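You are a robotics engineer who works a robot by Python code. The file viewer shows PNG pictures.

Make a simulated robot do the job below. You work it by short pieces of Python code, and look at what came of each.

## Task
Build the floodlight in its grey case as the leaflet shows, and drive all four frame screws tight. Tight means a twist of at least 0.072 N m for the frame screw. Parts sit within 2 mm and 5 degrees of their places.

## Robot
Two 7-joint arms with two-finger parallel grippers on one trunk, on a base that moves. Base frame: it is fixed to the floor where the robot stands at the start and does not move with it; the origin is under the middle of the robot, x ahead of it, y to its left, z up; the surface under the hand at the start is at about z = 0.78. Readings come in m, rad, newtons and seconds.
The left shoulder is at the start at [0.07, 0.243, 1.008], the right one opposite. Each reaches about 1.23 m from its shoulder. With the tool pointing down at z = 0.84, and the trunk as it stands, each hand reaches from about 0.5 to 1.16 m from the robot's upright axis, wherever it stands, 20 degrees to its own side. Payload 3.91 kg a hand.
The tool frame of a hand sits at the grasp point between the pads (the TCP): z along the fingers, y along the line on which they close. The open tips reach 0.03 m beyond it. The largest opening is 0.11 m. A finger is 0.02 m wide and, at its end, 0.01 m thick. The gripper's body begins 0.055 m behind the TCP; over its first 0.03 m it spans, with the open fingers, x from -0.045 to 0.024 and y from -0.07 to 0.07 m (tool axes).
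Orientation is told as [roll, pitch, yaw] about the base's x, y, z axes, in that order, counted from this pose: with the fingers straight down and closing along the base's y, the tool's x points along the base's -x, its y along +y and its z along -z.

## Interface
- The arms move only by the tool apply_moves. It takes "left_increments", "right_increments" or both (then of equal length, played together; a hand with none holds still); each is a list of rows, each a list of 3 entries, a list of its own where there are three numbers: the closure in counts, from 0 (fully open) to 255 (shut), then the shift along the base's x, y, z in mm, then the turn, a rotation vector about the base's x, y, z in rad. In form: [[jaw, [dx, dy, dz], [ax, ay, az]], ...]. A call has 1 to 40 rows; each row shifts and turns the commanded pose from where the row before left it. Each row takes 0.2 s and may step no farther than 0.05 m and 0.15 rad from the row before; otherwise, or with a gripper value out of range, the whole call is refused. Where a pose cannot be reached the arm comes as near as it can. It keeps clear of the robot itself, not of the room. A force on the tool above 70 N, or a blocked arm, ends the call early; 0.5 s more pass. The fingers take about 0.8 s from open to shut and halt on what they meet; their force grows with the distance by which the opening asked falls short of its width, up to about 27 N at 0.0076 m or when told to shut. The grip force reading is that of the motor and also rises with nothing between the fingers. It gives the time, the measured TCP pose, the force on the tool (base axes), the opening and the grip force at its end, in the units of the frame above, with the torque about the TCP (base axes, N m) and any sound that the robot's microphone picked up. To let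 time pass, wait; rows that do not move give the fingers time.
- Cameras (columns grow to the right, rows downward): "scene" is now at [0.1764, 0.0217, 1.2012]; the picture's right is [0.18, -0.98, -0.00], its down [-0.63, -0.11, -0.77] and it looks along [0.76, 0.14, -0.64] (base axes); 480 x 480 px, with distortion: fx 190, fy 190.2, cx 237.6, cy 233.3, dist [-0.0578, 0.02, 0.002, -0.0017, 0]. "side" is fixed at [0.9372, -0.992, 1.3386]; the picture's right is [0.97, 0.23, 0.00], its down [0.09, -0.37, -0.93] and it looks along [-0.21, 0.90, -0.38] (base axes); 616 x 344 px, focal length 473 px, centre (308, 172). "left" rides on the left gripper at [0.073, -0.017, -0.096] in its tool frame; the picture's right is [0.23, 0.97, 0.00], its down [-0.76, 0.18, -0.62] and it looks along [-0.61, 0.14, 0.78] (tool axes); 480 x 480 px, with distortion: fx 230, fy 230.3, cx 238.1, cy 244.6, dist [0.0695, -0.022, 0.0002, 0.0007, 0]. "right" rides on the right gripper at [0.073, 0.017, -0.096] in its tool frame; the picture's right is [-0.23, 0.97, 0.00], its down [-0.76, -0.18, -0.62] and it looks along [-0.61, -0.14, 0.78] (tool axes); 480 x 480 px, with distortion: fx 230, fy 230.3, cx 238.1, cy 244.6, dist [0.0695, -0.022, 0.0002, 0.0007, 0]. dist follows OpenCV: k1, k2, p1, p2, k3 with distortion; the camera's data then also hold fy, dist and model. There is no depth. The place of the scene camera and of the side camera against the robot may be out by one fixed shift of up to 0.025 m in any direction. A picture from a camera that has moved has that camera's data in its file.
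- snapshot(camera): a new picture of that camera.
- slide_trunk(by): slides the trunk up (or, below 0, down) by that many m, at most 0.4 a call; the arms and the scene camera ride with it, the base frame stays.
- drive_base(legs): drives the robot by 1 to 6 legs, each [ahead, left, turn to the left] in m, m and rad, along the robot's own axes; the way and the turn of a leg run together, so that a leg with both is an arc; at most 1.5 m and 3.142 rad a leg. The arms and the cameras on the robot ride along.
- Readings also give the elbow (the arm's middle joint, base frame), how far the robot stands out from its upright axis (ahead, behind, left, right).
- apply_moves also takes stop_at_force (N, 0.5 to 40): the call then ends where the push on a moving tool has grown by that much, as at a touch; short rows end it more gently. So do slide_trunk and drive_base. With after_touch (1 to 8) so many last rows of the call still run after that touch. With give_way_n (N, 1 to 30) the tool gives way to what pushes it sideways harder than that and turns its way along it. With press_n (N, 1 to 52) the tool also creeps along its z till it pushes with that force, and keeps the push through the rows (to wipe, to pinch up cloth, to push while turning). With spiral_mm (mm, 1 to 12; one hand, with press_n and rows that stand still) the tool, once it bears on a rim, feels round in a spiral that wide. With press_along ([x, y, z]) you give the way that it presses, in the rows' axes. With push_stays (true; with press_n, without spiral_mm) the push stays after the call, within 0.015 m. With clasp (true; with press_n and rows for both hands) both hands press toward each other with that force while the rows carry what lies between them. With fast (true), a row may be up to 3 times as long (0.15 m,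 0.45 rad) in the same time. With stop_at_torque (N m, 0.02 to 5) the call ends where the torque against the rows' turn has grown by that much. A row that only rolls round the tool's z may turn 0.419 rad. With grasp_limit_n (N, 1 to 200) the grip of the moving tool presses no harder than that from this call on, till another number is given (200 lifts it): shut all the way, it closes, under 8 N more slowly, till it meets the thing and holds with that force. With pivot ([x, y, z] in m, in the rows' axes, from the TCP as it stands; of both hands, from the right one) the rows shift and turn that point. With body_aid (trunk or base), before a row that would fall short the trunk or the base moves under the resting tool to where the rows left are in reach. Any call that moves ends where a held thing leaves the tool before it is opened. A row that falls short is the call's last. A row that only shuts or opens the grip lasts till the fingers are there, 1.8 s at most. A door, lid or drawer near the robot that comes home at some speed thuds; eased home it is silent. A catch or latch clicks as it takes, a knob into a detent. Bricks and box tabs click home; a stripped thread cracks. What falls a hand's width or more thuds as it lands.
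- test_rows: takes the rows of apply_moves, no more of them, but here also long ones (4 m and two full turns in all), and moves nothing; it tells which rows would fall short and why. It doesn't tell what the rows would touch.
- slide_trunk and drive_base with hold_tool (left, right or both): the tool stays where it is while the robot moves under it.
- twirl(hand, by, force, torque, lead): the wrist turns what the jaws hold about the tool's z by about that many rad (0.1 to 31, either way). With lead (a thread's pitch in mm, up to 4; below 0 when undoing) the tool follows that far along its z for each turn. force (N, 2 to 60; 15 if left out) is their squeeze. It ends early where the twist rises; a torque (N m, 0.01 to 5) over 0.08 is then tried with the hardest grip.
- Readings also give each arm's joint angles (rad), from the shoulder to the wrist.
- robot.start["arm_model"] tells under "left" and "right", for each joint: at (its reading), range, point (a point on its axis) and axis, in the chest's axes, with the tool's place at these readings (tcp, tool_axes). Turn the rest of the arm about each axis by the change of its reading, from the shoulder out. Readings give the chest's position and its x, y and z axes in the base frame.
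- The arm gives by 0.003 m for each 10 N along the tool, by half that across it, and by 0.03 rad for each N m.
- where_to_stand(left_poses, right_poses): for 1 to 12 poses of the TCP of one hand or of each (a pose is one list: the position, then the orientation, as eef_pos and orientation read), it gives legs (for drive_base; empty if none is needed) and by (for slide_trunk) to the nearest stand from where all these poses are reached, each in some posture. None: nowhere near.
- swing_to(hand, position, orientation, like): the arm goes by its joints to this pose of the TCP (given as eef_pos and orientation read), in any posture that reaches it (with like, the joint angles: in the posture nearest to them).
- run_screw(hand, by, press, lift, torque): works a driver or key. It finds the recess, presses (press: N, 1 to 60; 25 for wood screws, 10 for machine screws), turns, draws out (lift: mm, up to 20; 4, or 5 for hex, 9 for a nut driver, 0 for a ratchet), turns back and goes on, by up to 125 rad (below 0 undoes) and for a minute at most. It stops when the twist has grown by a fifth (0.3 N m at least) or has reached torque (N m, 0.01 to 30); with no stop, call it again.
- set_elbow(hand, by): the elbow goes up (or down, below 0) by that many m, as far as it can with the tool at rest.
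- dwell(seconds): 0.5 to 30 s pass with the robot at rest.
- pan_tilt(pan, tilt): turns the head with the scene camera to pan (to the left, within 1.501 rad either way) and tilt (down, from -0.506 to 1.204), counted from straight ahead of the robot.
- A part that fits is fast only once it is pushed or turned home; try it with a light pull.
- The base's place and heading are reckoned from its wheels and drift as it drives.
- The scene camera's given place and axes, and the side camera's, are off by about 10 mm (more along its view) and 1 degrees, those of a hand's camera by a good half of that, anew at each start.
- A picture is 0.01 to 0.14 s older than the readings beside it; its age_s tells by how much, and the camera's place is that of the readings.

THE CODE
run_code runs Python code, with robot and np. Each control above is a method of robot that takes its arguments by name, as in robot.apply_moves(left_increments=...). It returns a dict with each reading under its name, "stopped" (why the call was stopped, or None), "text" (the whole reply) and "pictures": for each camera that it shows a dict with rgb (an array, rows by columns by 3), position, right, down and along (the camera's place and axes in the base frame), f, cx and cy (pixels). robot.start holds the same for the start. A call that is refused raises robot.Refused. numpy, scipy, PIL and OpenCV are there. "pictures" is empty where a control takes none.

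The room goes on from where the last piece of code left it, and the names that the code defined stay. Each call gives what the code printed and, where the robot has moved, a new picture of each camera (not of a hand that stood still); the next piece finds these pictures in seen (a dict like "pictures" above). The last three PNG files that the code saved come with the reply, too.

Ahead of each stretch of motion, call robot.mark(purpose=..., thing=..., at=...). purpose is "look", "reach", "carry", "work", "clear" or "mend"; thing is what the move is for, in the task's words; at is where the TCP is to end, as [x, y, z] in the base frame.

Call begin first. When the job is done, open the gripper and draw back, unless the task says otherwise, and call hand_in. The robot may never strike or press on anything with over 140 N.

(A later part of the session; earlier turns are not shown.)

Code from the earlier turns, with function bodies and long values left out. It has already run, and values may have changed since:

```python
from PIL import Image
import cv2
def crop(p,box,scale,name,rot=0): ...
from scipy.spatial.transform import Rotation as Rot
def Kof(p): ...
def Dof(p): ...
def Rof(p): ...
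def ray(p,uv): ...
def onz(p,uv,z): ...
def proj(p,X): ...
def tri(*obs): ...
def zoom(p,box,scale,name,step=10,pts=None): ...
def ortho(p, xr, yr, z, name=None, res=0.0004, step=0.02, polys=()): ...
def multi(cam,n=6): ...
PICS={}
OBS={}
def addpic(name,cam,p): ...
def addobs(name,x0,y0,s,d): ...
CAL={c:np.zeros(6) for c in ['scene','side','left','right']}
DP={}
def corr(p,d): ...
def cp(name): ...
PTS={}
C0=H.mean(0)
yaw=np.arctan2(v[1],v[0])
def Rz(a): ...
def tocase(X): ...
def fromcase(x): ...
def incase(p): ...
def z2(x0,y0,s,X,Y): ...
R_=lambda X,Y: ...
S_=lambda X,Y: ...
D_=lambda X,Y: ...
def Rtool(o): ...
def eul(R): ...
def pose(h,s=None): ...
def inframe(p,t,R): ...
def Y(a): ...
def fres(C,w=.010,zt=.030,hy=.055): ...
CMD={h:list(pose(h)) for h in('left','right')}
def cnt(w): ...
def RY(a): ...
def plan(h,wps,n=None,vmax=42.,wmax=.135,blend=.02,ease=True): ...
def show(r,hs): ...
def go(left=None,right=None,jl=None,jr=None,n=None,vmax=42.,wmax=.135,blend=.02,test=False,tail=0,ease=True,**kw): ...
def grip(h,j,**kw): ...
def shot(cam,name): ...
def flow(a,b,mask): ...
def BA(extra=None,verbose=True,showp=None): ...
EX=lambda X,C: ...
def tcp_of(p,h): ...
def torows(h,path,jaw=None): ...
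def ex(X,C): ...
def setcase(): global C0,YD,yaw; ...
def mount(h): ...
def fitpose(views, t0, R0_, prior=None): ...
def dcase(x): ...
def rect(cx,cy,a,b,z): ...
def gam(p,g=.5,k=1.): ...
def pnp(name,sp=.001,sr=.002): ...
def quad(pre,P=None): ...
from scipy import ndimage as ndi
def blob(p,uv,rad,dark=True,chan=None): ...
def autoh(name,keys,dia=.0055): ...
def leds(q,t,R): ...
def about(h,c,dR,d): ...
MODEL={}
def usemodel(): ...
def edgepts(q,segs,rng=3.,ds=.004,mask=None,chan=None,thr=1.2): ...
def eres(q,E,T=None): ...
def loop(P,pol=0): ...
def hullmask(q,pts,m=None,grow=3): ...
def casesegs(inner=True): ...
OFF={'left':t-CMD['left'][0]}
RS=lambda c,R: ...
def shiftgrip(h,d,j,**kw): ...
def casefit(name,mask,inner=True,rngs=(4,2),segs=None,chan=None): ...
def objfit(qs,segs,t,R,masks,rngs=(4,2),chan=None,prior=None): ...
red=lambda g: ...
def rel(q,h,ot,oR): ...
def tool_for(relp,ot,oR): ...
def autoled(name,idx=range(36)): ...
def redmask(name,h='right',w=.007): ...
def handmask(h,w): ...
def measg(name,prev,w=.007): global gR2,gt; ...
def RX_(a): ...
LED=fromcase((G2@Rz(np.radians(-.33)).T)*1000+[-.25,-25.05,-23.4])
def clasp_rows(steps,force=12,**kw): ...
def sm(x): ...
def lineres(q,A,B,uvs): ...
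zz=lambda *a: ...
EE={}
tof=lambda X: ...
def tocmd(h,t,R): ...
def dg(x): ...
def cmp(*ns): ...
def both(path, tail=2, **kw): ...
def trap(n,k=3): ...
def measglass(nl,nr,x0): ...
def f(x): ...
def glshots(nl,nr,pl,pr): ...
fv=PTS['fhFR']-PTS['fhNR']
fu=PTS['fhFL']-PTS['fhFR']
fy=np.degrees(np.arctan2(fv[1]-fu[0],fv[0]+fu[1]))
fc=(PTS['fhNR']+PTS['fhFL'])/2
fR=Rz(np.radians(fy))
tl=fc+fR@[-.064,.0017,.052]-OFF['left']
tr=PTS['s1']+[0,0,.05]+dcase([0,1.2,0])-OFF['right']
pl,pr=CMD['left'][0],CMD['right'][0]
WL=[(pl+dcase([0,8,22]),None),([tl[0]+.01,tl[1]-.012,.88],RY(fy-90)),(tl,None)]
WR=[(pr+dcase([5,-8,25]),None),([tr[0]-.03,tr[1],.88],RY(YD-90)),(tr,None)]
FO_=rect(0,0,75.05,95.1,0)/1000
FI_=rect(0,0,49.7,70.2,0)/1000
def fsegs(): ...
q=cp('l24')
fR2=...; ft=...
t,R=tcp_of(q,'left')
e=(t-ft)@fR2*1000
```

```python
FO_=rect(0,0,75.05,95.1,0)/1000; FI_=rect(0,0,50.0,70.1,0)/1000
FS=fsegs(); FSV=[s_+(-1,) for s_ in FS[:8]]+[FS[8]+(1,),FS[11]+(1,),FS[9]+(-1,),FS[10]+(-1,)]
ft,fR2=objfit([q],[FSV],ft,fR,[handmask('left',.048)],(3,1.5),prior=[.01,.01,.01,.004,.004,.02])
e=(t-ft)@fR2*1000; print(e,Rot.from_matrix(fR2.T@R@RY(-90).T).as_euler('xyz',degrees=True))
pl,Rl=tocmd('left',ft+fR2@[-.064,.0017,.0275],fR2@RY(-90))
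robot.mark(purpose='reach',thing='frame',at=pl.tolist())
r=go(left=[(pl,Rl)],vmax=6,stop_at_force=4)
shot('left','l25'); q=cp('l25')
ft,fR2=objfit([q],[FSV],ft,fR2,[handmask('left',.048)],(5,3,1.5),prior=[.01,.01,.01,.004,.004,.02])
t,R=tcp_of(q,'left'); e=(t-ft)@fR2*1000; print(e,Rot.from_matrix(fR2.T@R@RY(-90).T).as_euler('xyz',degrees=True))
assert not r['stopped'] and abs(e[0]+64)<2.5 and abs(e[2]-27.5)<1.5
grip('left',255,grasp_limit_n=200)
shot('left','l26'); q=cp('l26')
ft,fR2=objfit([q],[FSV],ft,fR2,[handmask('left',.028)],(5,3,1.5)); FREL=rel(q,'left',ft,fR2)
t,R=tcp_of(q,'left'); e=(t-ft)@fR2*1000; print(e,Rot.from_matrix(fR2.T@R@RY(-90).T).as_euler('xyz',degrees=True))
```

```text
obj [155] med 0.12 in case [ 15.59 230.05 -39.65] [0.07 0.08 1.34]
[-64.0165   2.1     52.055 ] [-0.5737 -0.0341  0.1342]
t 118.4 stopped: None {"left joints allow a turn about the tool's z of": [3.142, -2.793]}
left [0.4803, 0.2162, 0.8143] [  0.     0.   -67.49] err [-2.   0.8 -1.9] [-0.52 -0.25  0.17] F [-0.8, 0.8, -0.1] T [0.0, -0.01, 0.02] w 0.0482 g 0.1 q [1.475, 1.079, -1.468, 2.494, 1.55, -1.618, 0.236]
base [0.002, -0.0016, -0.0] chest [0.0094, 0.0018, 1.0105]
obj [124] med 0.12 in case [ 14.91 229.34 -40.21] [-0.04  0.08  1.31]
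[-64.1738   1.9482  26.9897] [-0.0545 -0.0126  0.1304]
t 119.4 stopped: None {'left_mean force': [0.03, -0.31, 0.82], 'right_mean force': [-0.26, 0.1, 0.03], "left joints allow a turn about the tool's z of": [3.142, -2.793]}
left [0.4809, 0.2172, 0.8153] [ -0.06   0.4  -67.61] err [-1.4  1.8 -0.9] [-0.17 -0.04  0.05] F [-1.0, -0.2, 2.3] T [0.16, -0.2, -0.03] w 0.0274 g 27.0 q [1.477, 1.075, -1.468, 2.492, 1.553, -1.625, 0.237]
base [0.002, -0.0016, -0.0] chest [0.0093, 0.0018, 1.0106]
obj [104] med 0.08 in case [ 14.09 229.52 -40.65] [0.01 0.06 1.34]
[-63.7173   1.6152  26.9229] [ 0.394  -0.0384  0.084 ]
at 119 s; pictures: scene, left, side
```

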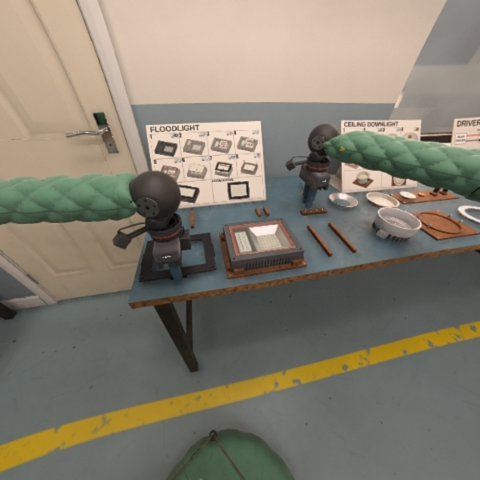

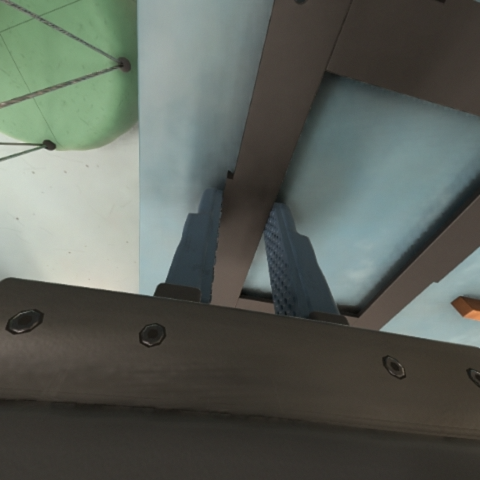

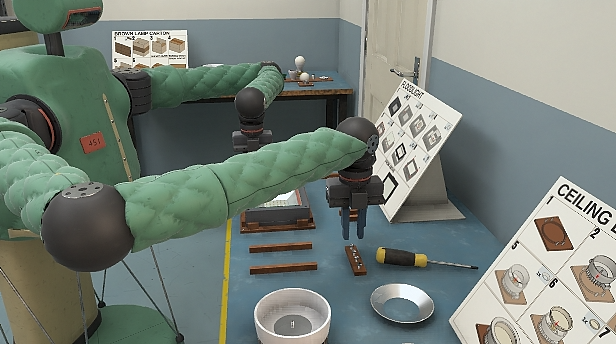

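```python
def framefit(name,rngs=(5,3,1.5)):
    global ft,fR2
    q=cp(name); t,R=tcp_of(q,'left')
    ft,fR2=objfit([q],[FSV],t+R@FREL[0],R@FREL[1],[handmask('left',.028)],rngs)
    print('rel',(t-ft)@fR2*1000,Rot.from_matrix(fR2.T@R@RY(-90).T).as_euler('xyz',degrees=True)); EE['left']=(t,R)
p,R=CMD['left']; tg,Rg=tool_for(FREL,fromcase([0,0,17]),Rz(yaw)); tg=tg-OFF['left']
robot.mark(purpose='carry',thing='frame',at=tg.tolist())
go(left=[(p+[.012,-.005,.066],None)],vmax=14)
shot('left','l27'); framefit('l27')
lowest=(np.array([[.078,0,-.011],[-.078,0,-.011],[0,.098,-.011],[0,-.098,-.011]])@fR2.T+ft)[:,2].min(); print(lowest)
assert lowest>C0[2]+.008
go(left=[(tg+[-.003,.012,.008],Rg),(tg,None)],vmax=22,blend=.005)
shot('left','l28'); zoom(gam(PICS['l28'][1],.8),(0,0,480,340),2.8,'a.png',20,pts=proj(cp('l28'),np.r_[LED,[PTS[k] for k in MODEL if k[0] in 'ho']]))
```

```text
t 121.3 stopped: None {"left joints allow a turn about the tool's z of": [3.142, -2.793]}
left [0.4924, 0.2108, 0.8814] [ -0.17   0.4  -67.61] err [-1.9  0.4 -0.8] [-0.21  0.06  0.05] F [-0.3, 0.1, -2.0] T [-0.03, 0.13, -0.03] w 0.0274 g 27.6 q [1.583, 1.049, -1.407, 2.457, 1.705, -1.681, 0.237]
base [0.002, -0.0016, -0.0] chest [0.0097, 0.0018, 1.0101]
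obj [104] med 0.05 in case [ 24.8  220.73  26.68] [-0.07  0.19  1.38]
rel [-63.7111   1.5694  26.9995] [0.3838 0.0258 0.1229]
0.8431516593415598
t 124.7 stopped: None {"left joints allow a turn about the tool's z of": [3.316, -2.443]}
left [0.5495, -0.0017, 0.8709] [  0.23   0.11 -68.35] err [-0.7 -0.6 -2.3] [-0.19 -0.28  0.52] F [0.1, -0.4, -0.7] T [-0.03, 0.06, -0.01] w 0.0274 g 26.9 q [1.58, 0.559, -1.456, 2.218, 1.637, -1.665, 0.469]
base [0.002, -0.0016, -0.0] chest [0.0095, -0.0001, 1.0103]
at 125 s; pictures: scene, left, side, a.png
```

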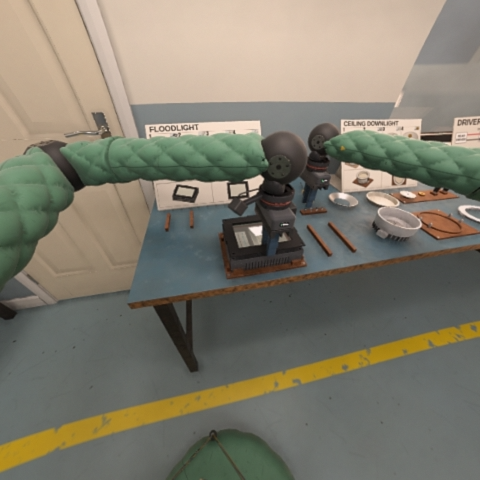

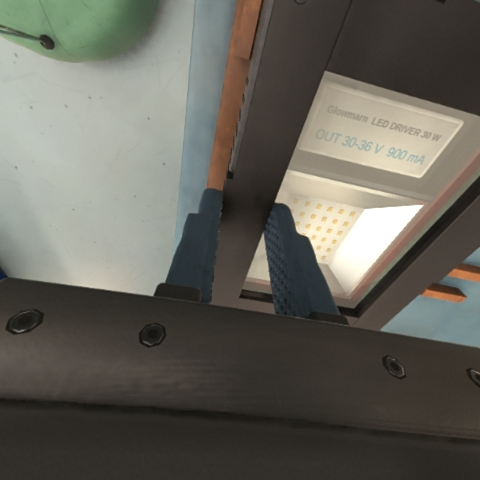

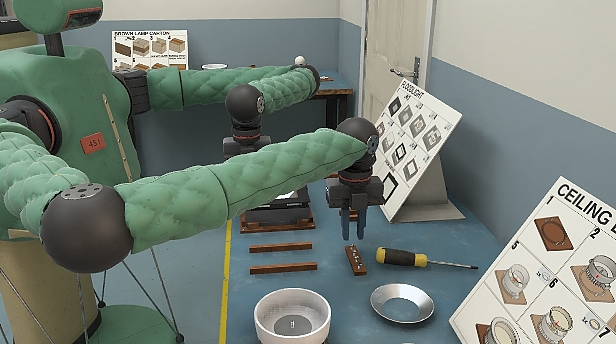

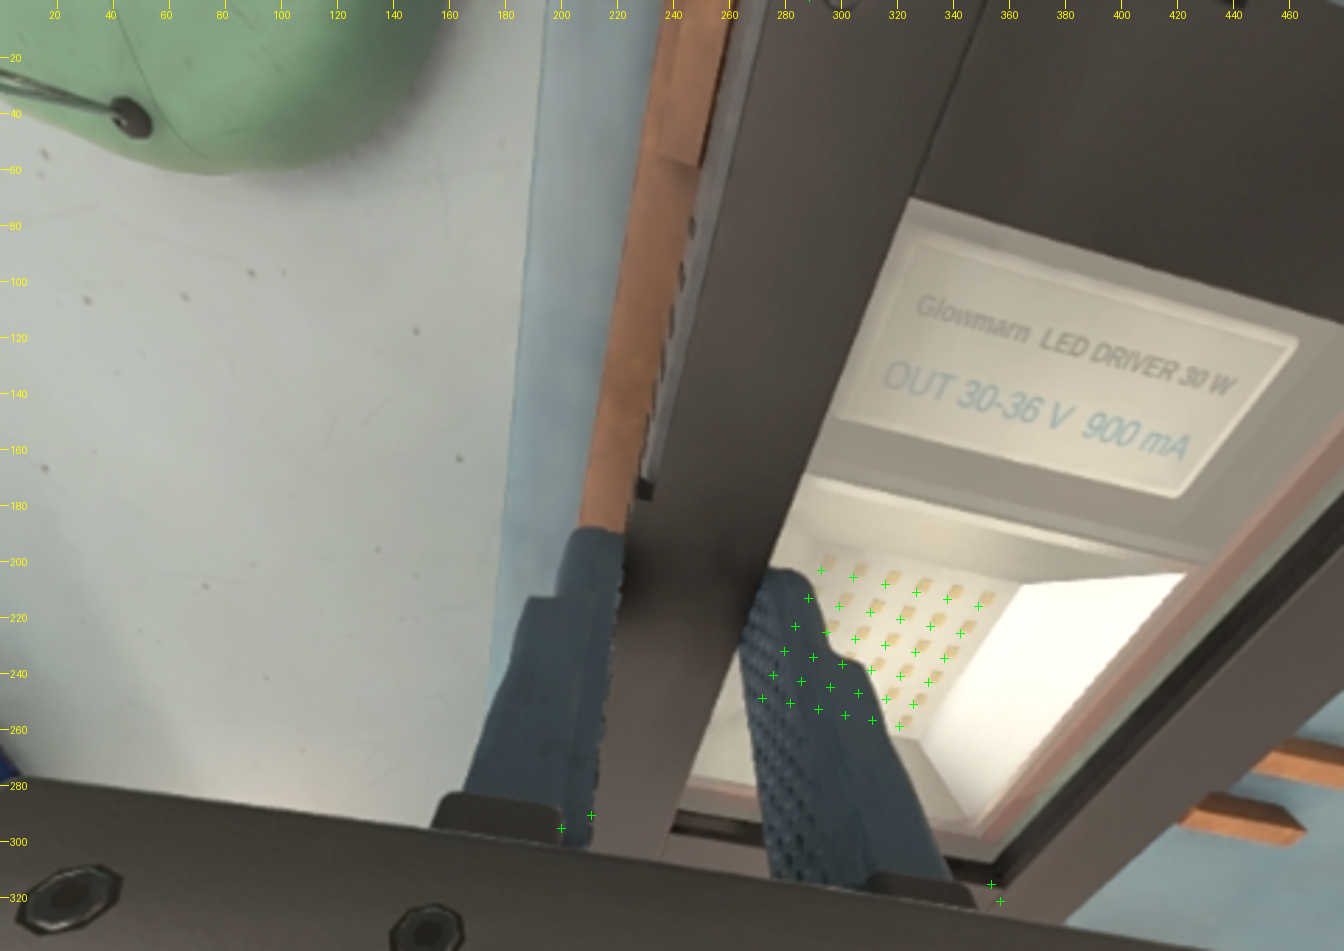

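```python
addobs('l28',0,0,2.8,dict(L5=(828,563),L35=(987,598),L30=(906,720),L11=(860,570)))
pnp('l28',.003,.001); VIS=[5,11,17,23,29,35,10,16,22,28,34,15,21,27,33,20,26,32,25,31,30]; autoled('l28',VIS); q=pnp('l28',.003,.002)
ortho(incase(gam(q,.7,1.3)),(-.09,-.06),(0.0,.1),0,'a.png',res=.00008,step=.005,polys=[rect(0,0,75.15,95.3,0)/1000]);
ortho(incase(gam(q,1.5)),(-.06,.07),(-.09,.08),-.0068,'b.png',res=.00014,step=.01,polys=[rect(.36,-25.55,53.25,48.4,0)/1000]);
t,R=tcp_of(q,'left'); ft,fR2=t+R@FREL[0],R@FREL[1]; print(tocase(ft),Rot.from_matrix(Rz(-yaw)@fR2).as_euler('xyz',degrees=True),tocase(q['position']))
shot('side','d6'); zoom(gam(PICS['d6'][1],.7,1.3),(235,170,320,235),12,'c.png',10)
```

```text
l28 pnp [-1.5  1.8  1.  -0.1 -0.2  0.4] {'L5': 0.3, 'L35': 0.4, 'L30': 0.1, 'L11': 0.2}
l28 pnp [-1.1  1.6  2.1  0.3 -0.3  0.5] {'L5': 0.1, 'L35': 0.2, 'L30': 0.2, 'L11': 0.0, 'L17': 0.1, 'L23': 0.2, 'L29': 0.1, 'L10': 0.2, 'L16': 0.1, 'L22': 0.1, 'L28': 0.1, 'L34': 0.1, 'L15': 0.1, 'L21': 0.1, 'L27': 0.0, 'L33': 0.2, 'L20': 0.1, 'L26': 0.1, 'L32': 0.1, 'L25': 0.1, 'L31': 0.1}
[ 1.4669 -1.4637 15.955 ] [-0.4263 -0.0757  0.4281] [-81.9451  64.8974 128.7776]
at 125 s; pictures: a.png, b.png, c.png
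```

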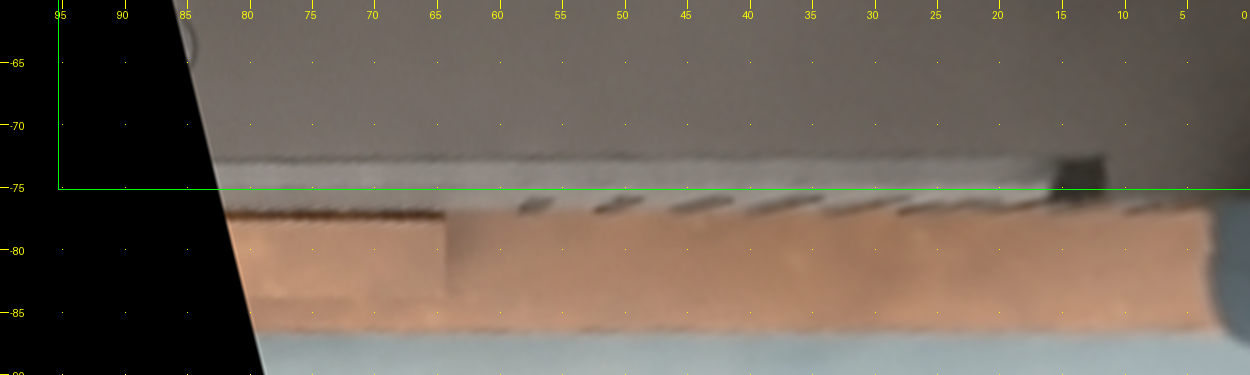

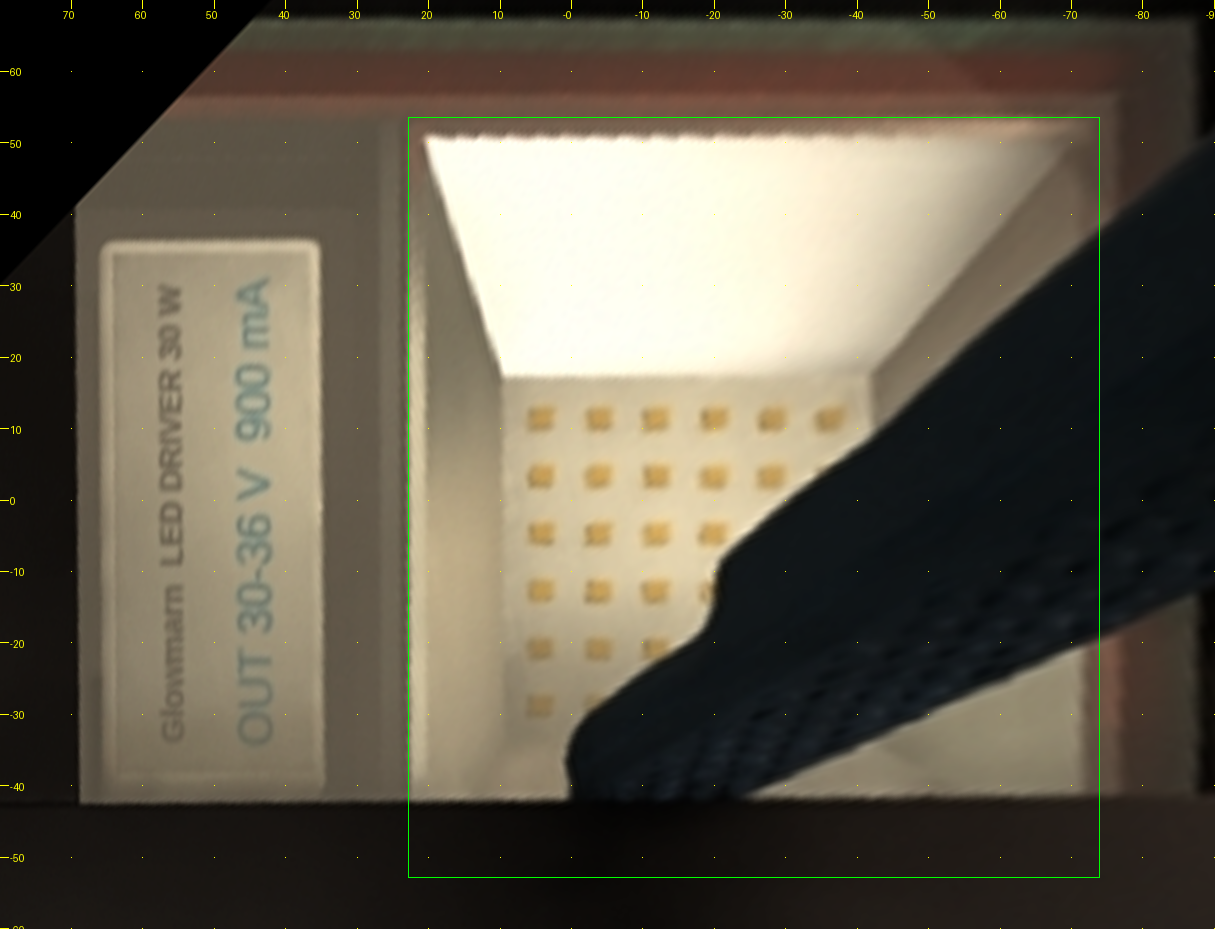

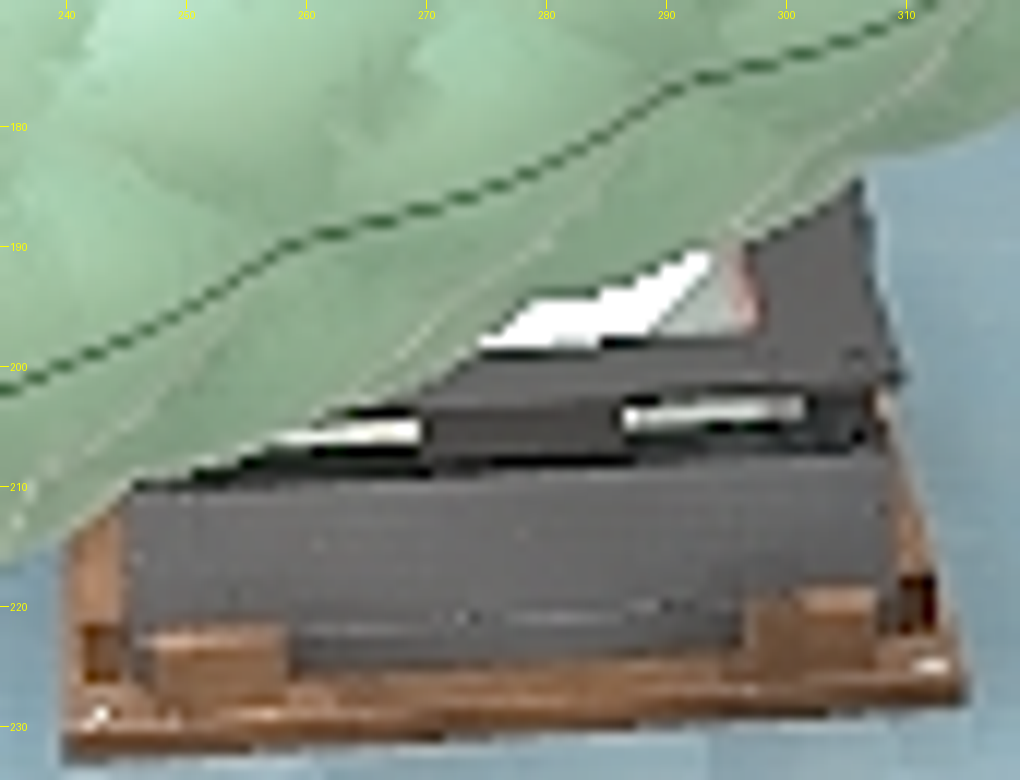

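```python
def framecorr(dz,gain=1.):
    e=tocase(ft); dR=Rot.from_rotvec(Rot.from_matrix(Rz(yaw)@fR2.T).as_rotvec()*gain).as_matrix()
    return about('left',ft,dR,dcase([-e[0]*gain,-e[1]*gain,dz]))
def measframe(name,prev):
    global ft,fR2
    shot('left',name); best=None
    c,p=PICS[name]; b=p['rgb'][...,2].astype(float)-p['rgb'][...,0]; b=ndi.gaussian_filter(b,1.2)
    uv=proj(corr(p,CAL[c]+DP[prev]),LED[VIS])
    sc=[(ndi.map_coordinates(b,[uv[:,1]+j,uv[:,0]+i],order=1).sum(),i,j) for i in range(-4,5) for j in range(-4,5)]; _,i,j=min(sc)
    for k,u in zip(VIS,uv): OBS[(name,'L%d'%k)]=u+[i,j]
    import io,contextlib
    with contextlib.redirect_stdout(io.StringIO()): pnp(name,.003,.001); autoled(name,VIS); q=pnp(name,.003,.002)
    t,R=tcp_of(q,'left'); ft,fR2=t+R@FREL[0],R@FREL[1]; print('frame',tocase(ft),Rot.from_matrix(Rz(-yaw)@fR2).as_euler('xyz',degrees=True),np.round(DP[name]*1000,1)); return q
p2,R2=framecorr(-3)
r=go(left=[(p2,R2)],n=3)
q=measframe('l29','l28')
ortho(incase(gam(q,.7,1.3)),(-.09,-.06),(0.0,.1),0,'a.png',res=.00008,step=.005,polys=[rect(0,0,75.15,95.3,0)/1000]);
```

```text
t 125.4 stopped: None {"left joints allow a turn about the tool's z of": [3.316, -2.618]}
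left [0.5485, -0.0003, 0.869] [ -0.23   0.63 -69.04] err [ 0.2 -0.3 -1.3] [-0.24  0.11  0.26] F [0.3, 0.5, -1.9] T [-0.01, 0.08, -0.04] w 0.0274 g 27.2 q [1.578, 0.559, -1.457, 2.22, 1.644, -1.67, 0.461]
base [0.002, -0.0016, -0.0] chest [0.0095, -0.0002, 1.0103]
frame [ 0.2866  1.0319 13.8106] [ 0.2778  0.1943 -0.1056] [-0.2  1.6  0.4  0.   0.4 -0.6]
at 125 s; pictures: scene, side, a.png
```

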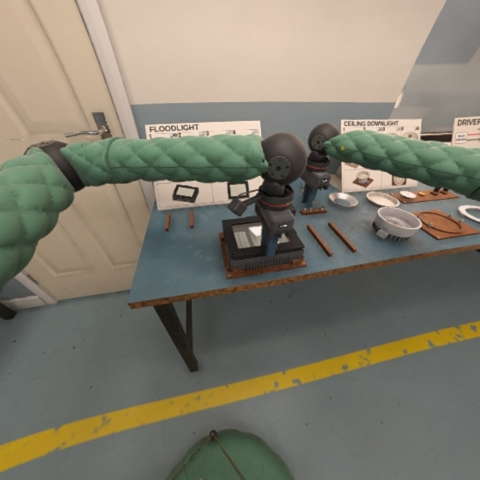

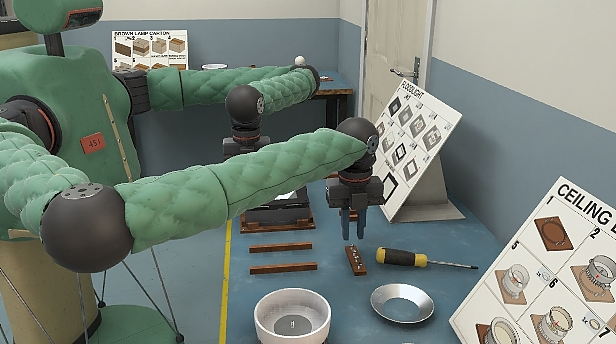

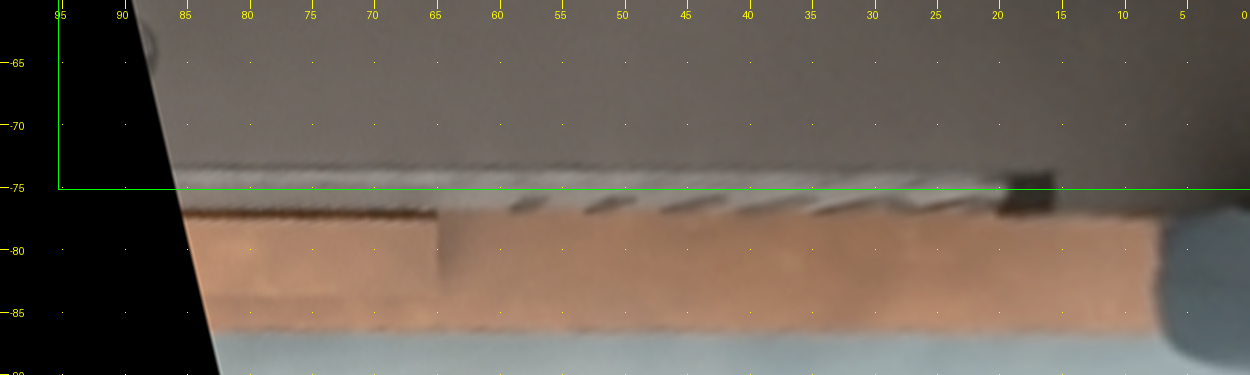

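```python
def hp(a): a=a[...,0].astype('f4'); return (ndi.gaussian_filter(a,2)-ndi.gaussian_filter(a,12)).astype('f4')
def match(ref,cur,c,z,half=(11,9),mg=3.):
    res=.0001
    def o(q,m): return hp(ortho(incase(q),((c[0]-half[0]-m)/1000,(c[0]+half[0]+m)/1000),((c[1]-half[1]-m)/1000,(c[1]+half[1]+m)/1000),z/1000,res=res,step=1))
    A,B=o(ref,0),o(cur,mg); s=cv2.matchTemplate(B,A,cv2.TM_CCOEFF_NORMED); i,j=np.unravel_index(s.argmax(),s.shape)
    return np.array([mg-i*.1,mg-j*.1]),s.max()
PATCH=[(-22,50),(0,50),(22,50)]
for n in('r12','r16','l14','l21','l23','l28','l29'): print(n,[(match(cp('r8'),cp(n),c,-9.6)[0].round(1).tolist(),round(float(match(cp('r8'),cp(n),c,-9.6)[1]),2)) for c in PATCH])
def addtext(name):
    global ft,fR2
    for it in range(2):
        q=cp(name)
        for i,c in enumerate(PATCH):
            d,sc=match(cp('r12'),q,c,-9.6)
            for k in range(3): PTS['T%d%d'%(i,k)]=fromcase([*c,-9.6]); OBS[(name,'T%d%d'%(i,k))]=proj(q,fromcase([*(c+d),-9.6]))[0]
        import io,contextlib
        with contextlib.redirect_stdout(io.StringIO()): q=pnp(name,.003,.002)
    t,R=tcp_of(q,'left'); ft,fR2=t+R@FREL[0],R@FREL[1]; print('frame',tocase(ft),Rot.from_matrix(Rz(-yaw)@fR2).as_euler('xyz',degrees=True),np.round(DP[name]*1000,1)); return q
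addtext('l28');addtext('l29');
```

```text
r12 [([0.0, 0.3], 0.87), ([0.1, 0.2], 0.88), ([0.1, 0.1], 0.88)]
r16 [([-0.1, 0.3], 0.86), ([-0.1, 0.2], 0.89), ([0.0, 0.2], 0.91)]
l14 [([0.3, 0.0], 0.92), ([0.3, -0.1], 0.92), ([0.3, -0.2], 0.92)]
l21 [([0.3, -0.3], 0.89), ([0.3, -0.3], 0.88), ([0.3, -0.3], 0.9)]
l23 [([0.2, -0.3], 0.87), ([0.2, -0.3], 0.85), ([0.2, -0.4], 0.9)]
l28 [([0.7, 0.0], 0.88), ([0.5, 0.1], 0.9), ([0.4, 0.0], 0.91)]
l29 [([0.9, 0.1], 0.88), ([0.8, 0.1], 0.9), ([0.7, 0.0], 0.9)]
frame [ 1.1135 -1.257  16.0851] [-0.582  -0.2709  0.5771] [-1.9  1.   2.1 -3.1  3.4  0.2]
frame [-0.0399  1.1581 13.6035] [-0.0009 -0.1335  0.1588] [-1.4  0.6  0.8 -6.   6.8 -1.5]
at 125 s; pictures: none, as the robot has not moved
```

```python
p,R=CMD['left']
robot.mark(purpose='carry',thing='frame',at=(p+dcase([-.1,-1,-9])).tolist())
r=go(left=[(p+dcase([-.1,-.95,-1]),None)],n=2)
q=measframe('l30','l29'); q=addtext('l30'); e=tocase(ft)
assert np.hypot(e[0],e[1])<.9
p,R=CMD['left']
r=go(left=[(p+dcase([-e[0]*.7,-e[1]*.7,-.3]),None),(p+dcase([-e[0]*.7,-e[1]*.7,-8]),None)],vmax=1.5,blend=0,stop_at_force=3)
q=measframe('l31','l30'); q=addtext('l31')
shot('side','d7'); zoom(gam(PICS['d7'][1],.7,1.3),(235,170,320,235),12,'c.png',10)
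```

```text
t 125.9 stopped: None {"left joints allow a turn about the tool's z of": [3.316, -2.618]}
left [0.5487, 0.0005, 0.8688] [ -0.11   0.63 -69.04] err [ 0.1  1.5 -0.5] [-0.2   0.    0.26] F [0.2, -1.0, -1.3] T [-0.02, 0.07, -0.04] w 0.0274 g 27.2 q [1.578, 0.557, -1.459, 2.218, 1.642, -1.67, 0.461]
base [0.002, -0.0016, -0.0] chest [0.0095, -0.0001, 1.0103]
frame [ 0.4206  0.956  13.4895] [ 0.2     0.1932 -0.1549] [-0.1  2.3  1.2  0.4 -0.6  0.5]
frame [ 0.1765  1.0427 13.3536] [ 0.0068 -0.0278  0.0371] [-0.9  1.6  1.5 -3.8  3.9 -0.3]
Traceback (most recent call last):
  File "code80", line 6, in <module>
    assert np.hypot(e[0],e[1])<.9
           ^^^^^^^^^^^^^^^^^^^^^^
AssertionError
at 126 s; pictures: scene, side
```

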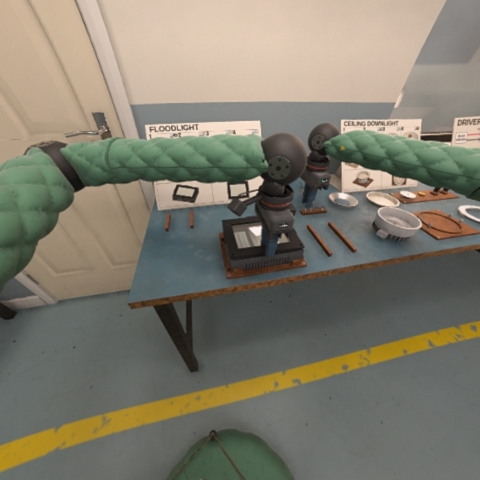

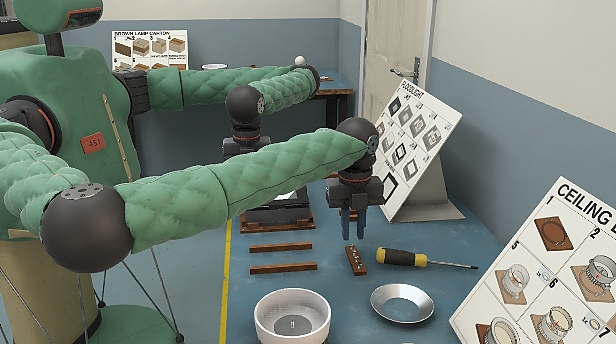

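```python
p,R=CMD['left']
r=go(left=[(p+dcase([-.15,-.8,-.5]),None),(p+dcase([-.15,-.8,-8]),None)],vmax=1.2,blend=0,stop_at_force=3)
q=measframe('l31','l30'); q=addtext('l31')
shot('side','d7'); zoom(gam(PICS['d7'][1],.7,1.3),(235,170,320,235),12,'c.png',10)
```

```text
t 128.2 stopped: stopped in row 9 (left hand): the force on the tool changed by as much as was asked; the commanded pose now lies on the row's line, as far along as the tool got {"left joints allow a turn about the tool's z of": [3.316, -2.443], 'stopped in row 9 (left hand)': "the force on the tool changed by as much as was asked; the commanded pose now lies on the row's line, as far along as the tool got"}
left [0.5482, -0.0007, 0.8619] [ -0.11   0.63 -69.04] err [0. 0. 0.] [0. 0. 0.] F [1.2, -0.4, -1.6] T [-0.03, 0.08, 0.0] w 0.0274 g 27.3 q [1.569, 0.555, -1.464, 2.22, 1.63, -1.665, 0.463]
base [0.002, -0.0016, -0.0] chest [0.0096, -0.0001, 1.0102]
frame [-0.5154 -0.4584  6.525 ] [ 0.2614  0.1972 -0.1093] [ 0.   1.1  1.1  0.3 -0.6  1.1]
frame [-0.7136 -0.3947  6.3698] [ 0.0489 -0.0301  0.0751] [-0.8  0.3  1.5 -4.2  3.8  0.4]
at 128 s; pictures: scene, left, side, c.png
```

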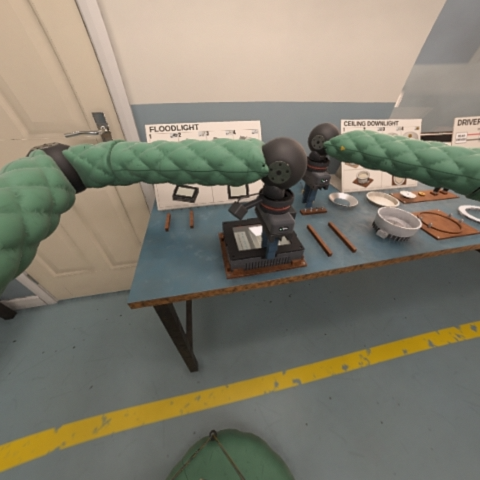

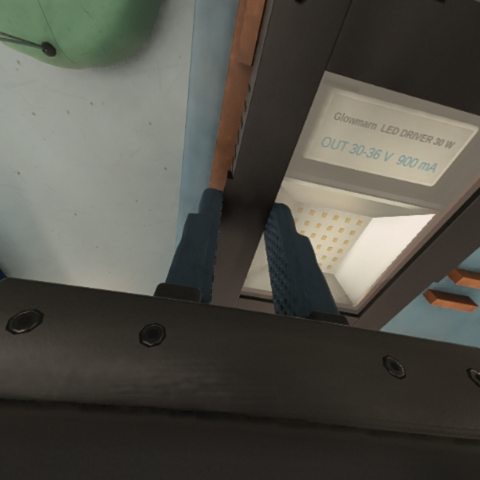

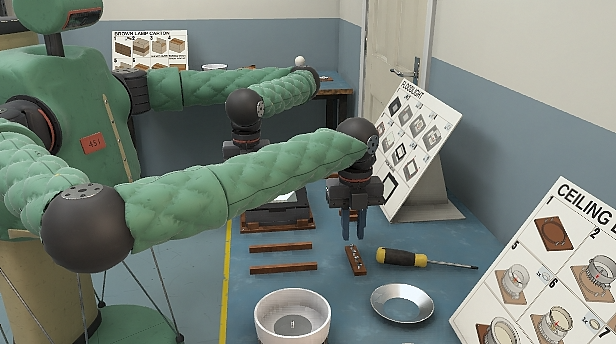

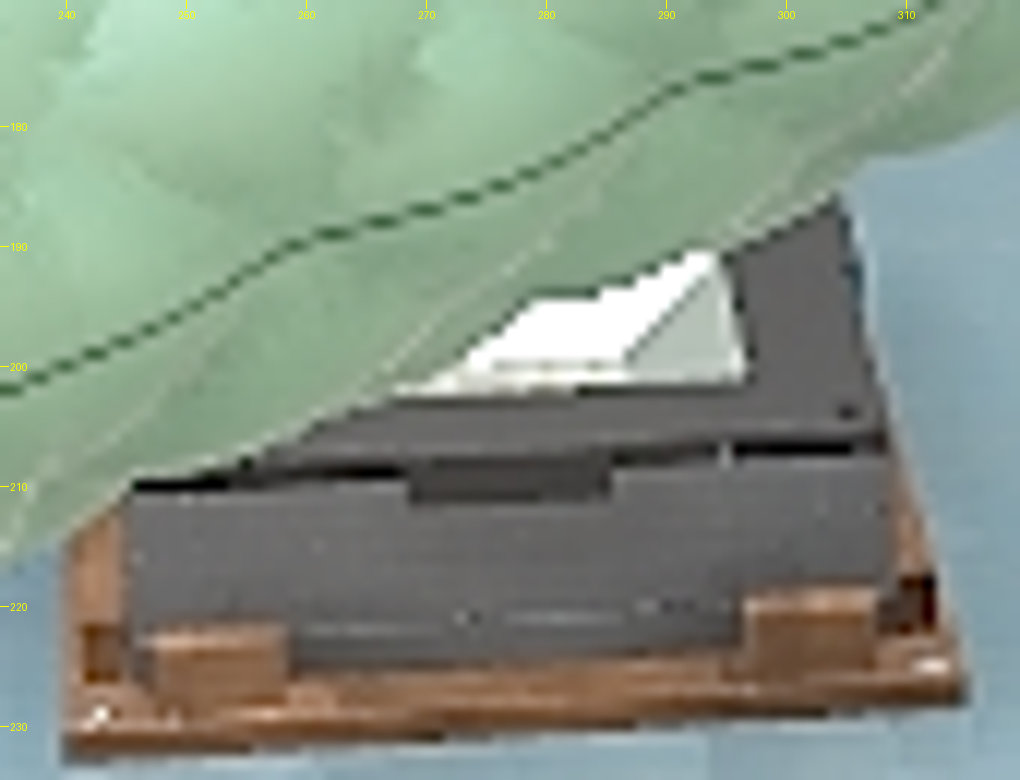

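```python
p,R=CMD['left']
robot.mark(purpose='clear',thing='frame',at=(p+[0,0,.05]).tolist())
r=shiftgrip('left',dcase([.6,.4,.5])*1000,cnt(38))
p,R=CMD['left']
go(left=[(p+[0,0,.015],None),(p+dcase([10,25,60]),None)],vmax=20,blend=.005)
shot('left','l32'); zoom(gam(PICS['l32'][1],.7,1.2),(140,0,480,340),3.6,'a.png',20)
shot('side','d8'); zoom(gam(PICS['d8'][1],.7,1.3),(235,170,320,235),12,'c.png',10)
```

```text
t 128.9 stopped: None {"left joints allow a turn about the tool's z of": [3.316, -2.618]}
left [0.5486, -0.0011, 0.8633] [ -0.23   0.63 -69.04] err [-0.  -1.   0.9] [-0.04  0.11  0.  ] F [-0.3, -0.8, -0.8] T [0.03, 0.02, 0.01] w 0.0377 g 0.1 q [1.569, 0.555, -1.464, 2.217, 1.632, -1.667, 0.461]
base [0.002, -0.0016, -0.0] chest [0.0094, -0.0002, 1.0103]
t 130.4 stopped: None {"left joints allow a turn about the tool's z of": [3.316, -2.618]}
left [0.5483, 0.0262, 0.9222] [ -0.23   0.63 -69.04] err [-0.7 -0.6 -0.2] [-0.04  0.11  0.  ] F [-0.6, 0.0, -0.6] T [-0.01, -0.01, -0.01] w 0.0377 g 0.1 q [1.628, 0.604, -1.391, 2.225, 1.737, -1.717, 0.433]
base [0.002, -0.0016, -0.0] chest [0.0093, 0.0001, 1.0103]
at 130 s; pictures: scene, left, side, a.png, c.png
```

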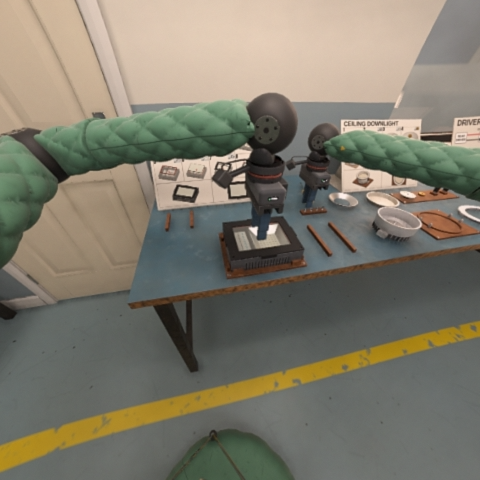

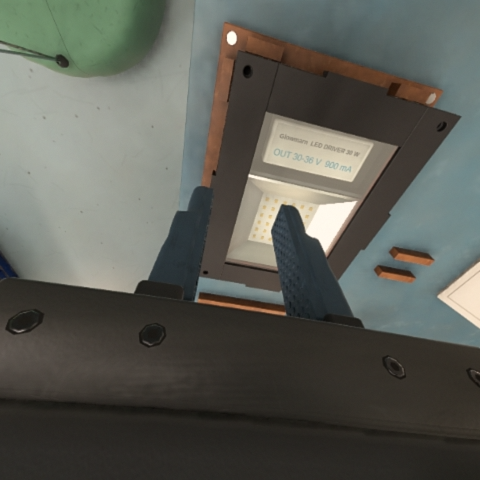

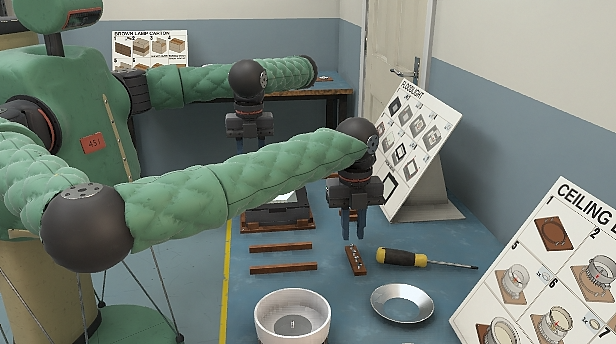

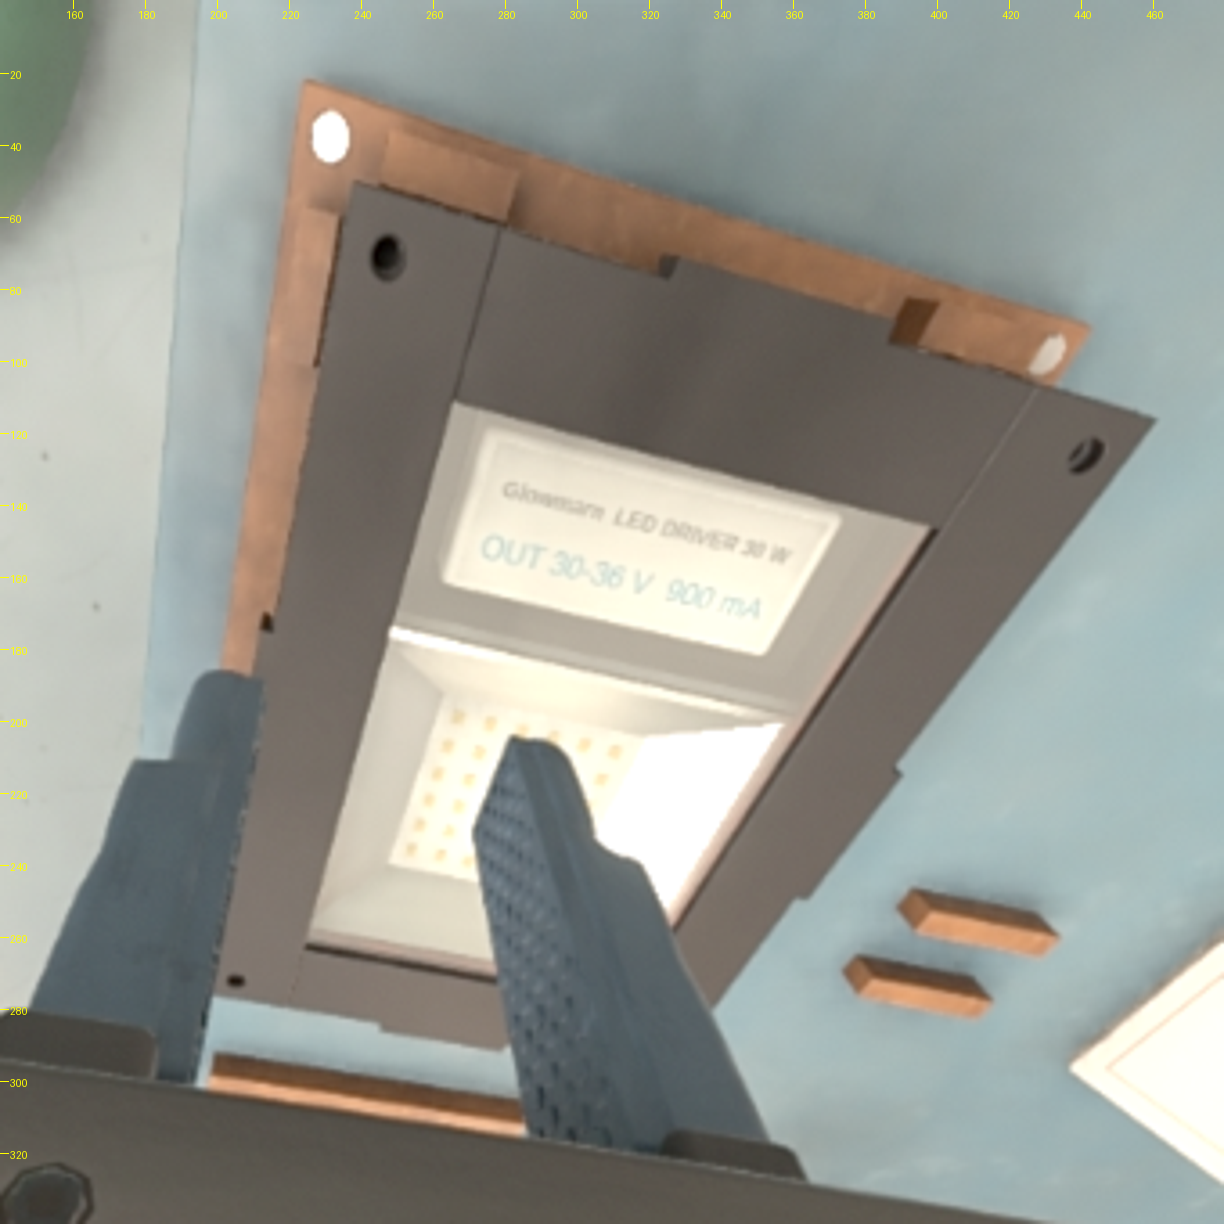

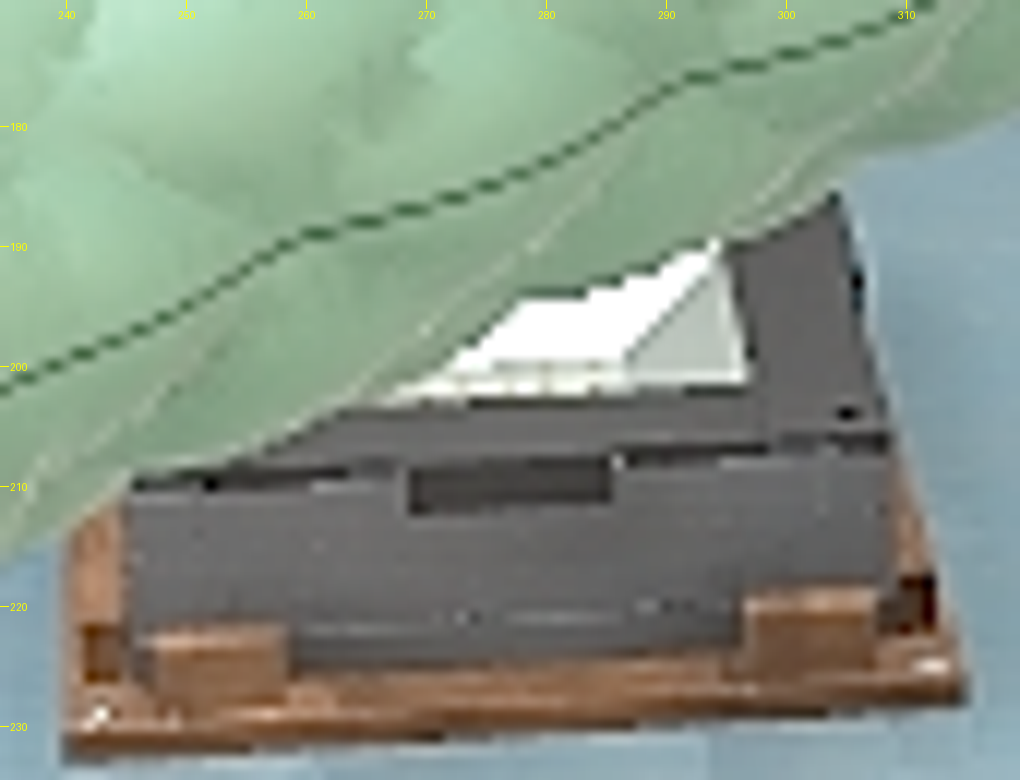

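```python
addobs('l32',140,0,3.6,dict(L5=(458,716),L35=(616,750),L0=(411,850),L12=(467,860)))
pnp('l32',.003,.001); autoled('l32',[0,1,2,3,4,5,6,7,8,9,10,11,29,35,34]); addtext('l32'); q=cp('l32')
print([tocase(onz(q,z2(140,0,3.6,*u),C0[2]-.0432)) for u in ((331,136.5),(1048,354))])
FH=rect(0,0,67.15,87.4,0)/1000
ft,fR2=fitpose([(q,[FH[0],FH[1],FH[3],FO_[0],FO_[1],FI_[0]],[z2(140,0,3.6,*u) for u in((388,257),(1086,455),(236,981),(353,182),(1159,418),(453,401))])],fromcase([0,0,3]),Rz(yaw))
print(tocase(ft),Rot.from_matrix(Rz(-yaw)@fR2).as_euler('xyz',degrees=True))
ft,fR2=objfit([q],[FSV],ft,fR2,[handmask('left',.038)],(2,1.5)); print(tocase(FH@fR2.T+ft))
shot('scene','s7'); zoom(gam(PICS['s7'][1],.7,1.4),(215,205,315,280),12,'a.png',10)
Image.fromarray(np.hstack([gam(q,.6,1.6)['rgb'][v-14:v+14,u-14:u+14] for u,v in((247,71),(441,126))])).resize((1120,560),Image.BICUBIC).save('b.png')
Image.fromarray(np.vstack([gam(PICS[n][1],.7,1.3)['rgb'][195:220,240:315] for n in('d4','d7','d8')])).resize((975,975),Image.BICUBIC).save('c.png')
```

```text
l32 pnp [-1.2  2.1  3.  -0.1 -0.   0.2] {'L5': 0.1, 'L35': 0.3, 'L0': 0.3, 'L12': 0.3}
frame [ 8.9168 25.0973 67.7044] [0.1366 0.0307 0.023 ] [-2.1  1.7  1.5 -1.8  2.3 -0.9]
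[array([-81.5826, 100.6841, -43.2   ]), array([ 81.5134, 101.509 , -43.2   ])]
fit rms px 0.15864769607348345
[-0.0619 -0.3745  4.7102] [-0.9815 -1.4326  0.2213]
obj [143] med 0.11 in case [-0.48  0.02  5.57] [0.2  0.25 0.16]
[[-67.8679  87.2282   6.1669]
 [ 66.4303  87.6035   5.5831]
 [ 66.9162 -87.1948   4.9806]
 [-67.382  -87.5701   5.5644]]
at 130 s; pictures: a.png, b.png, c.png
```

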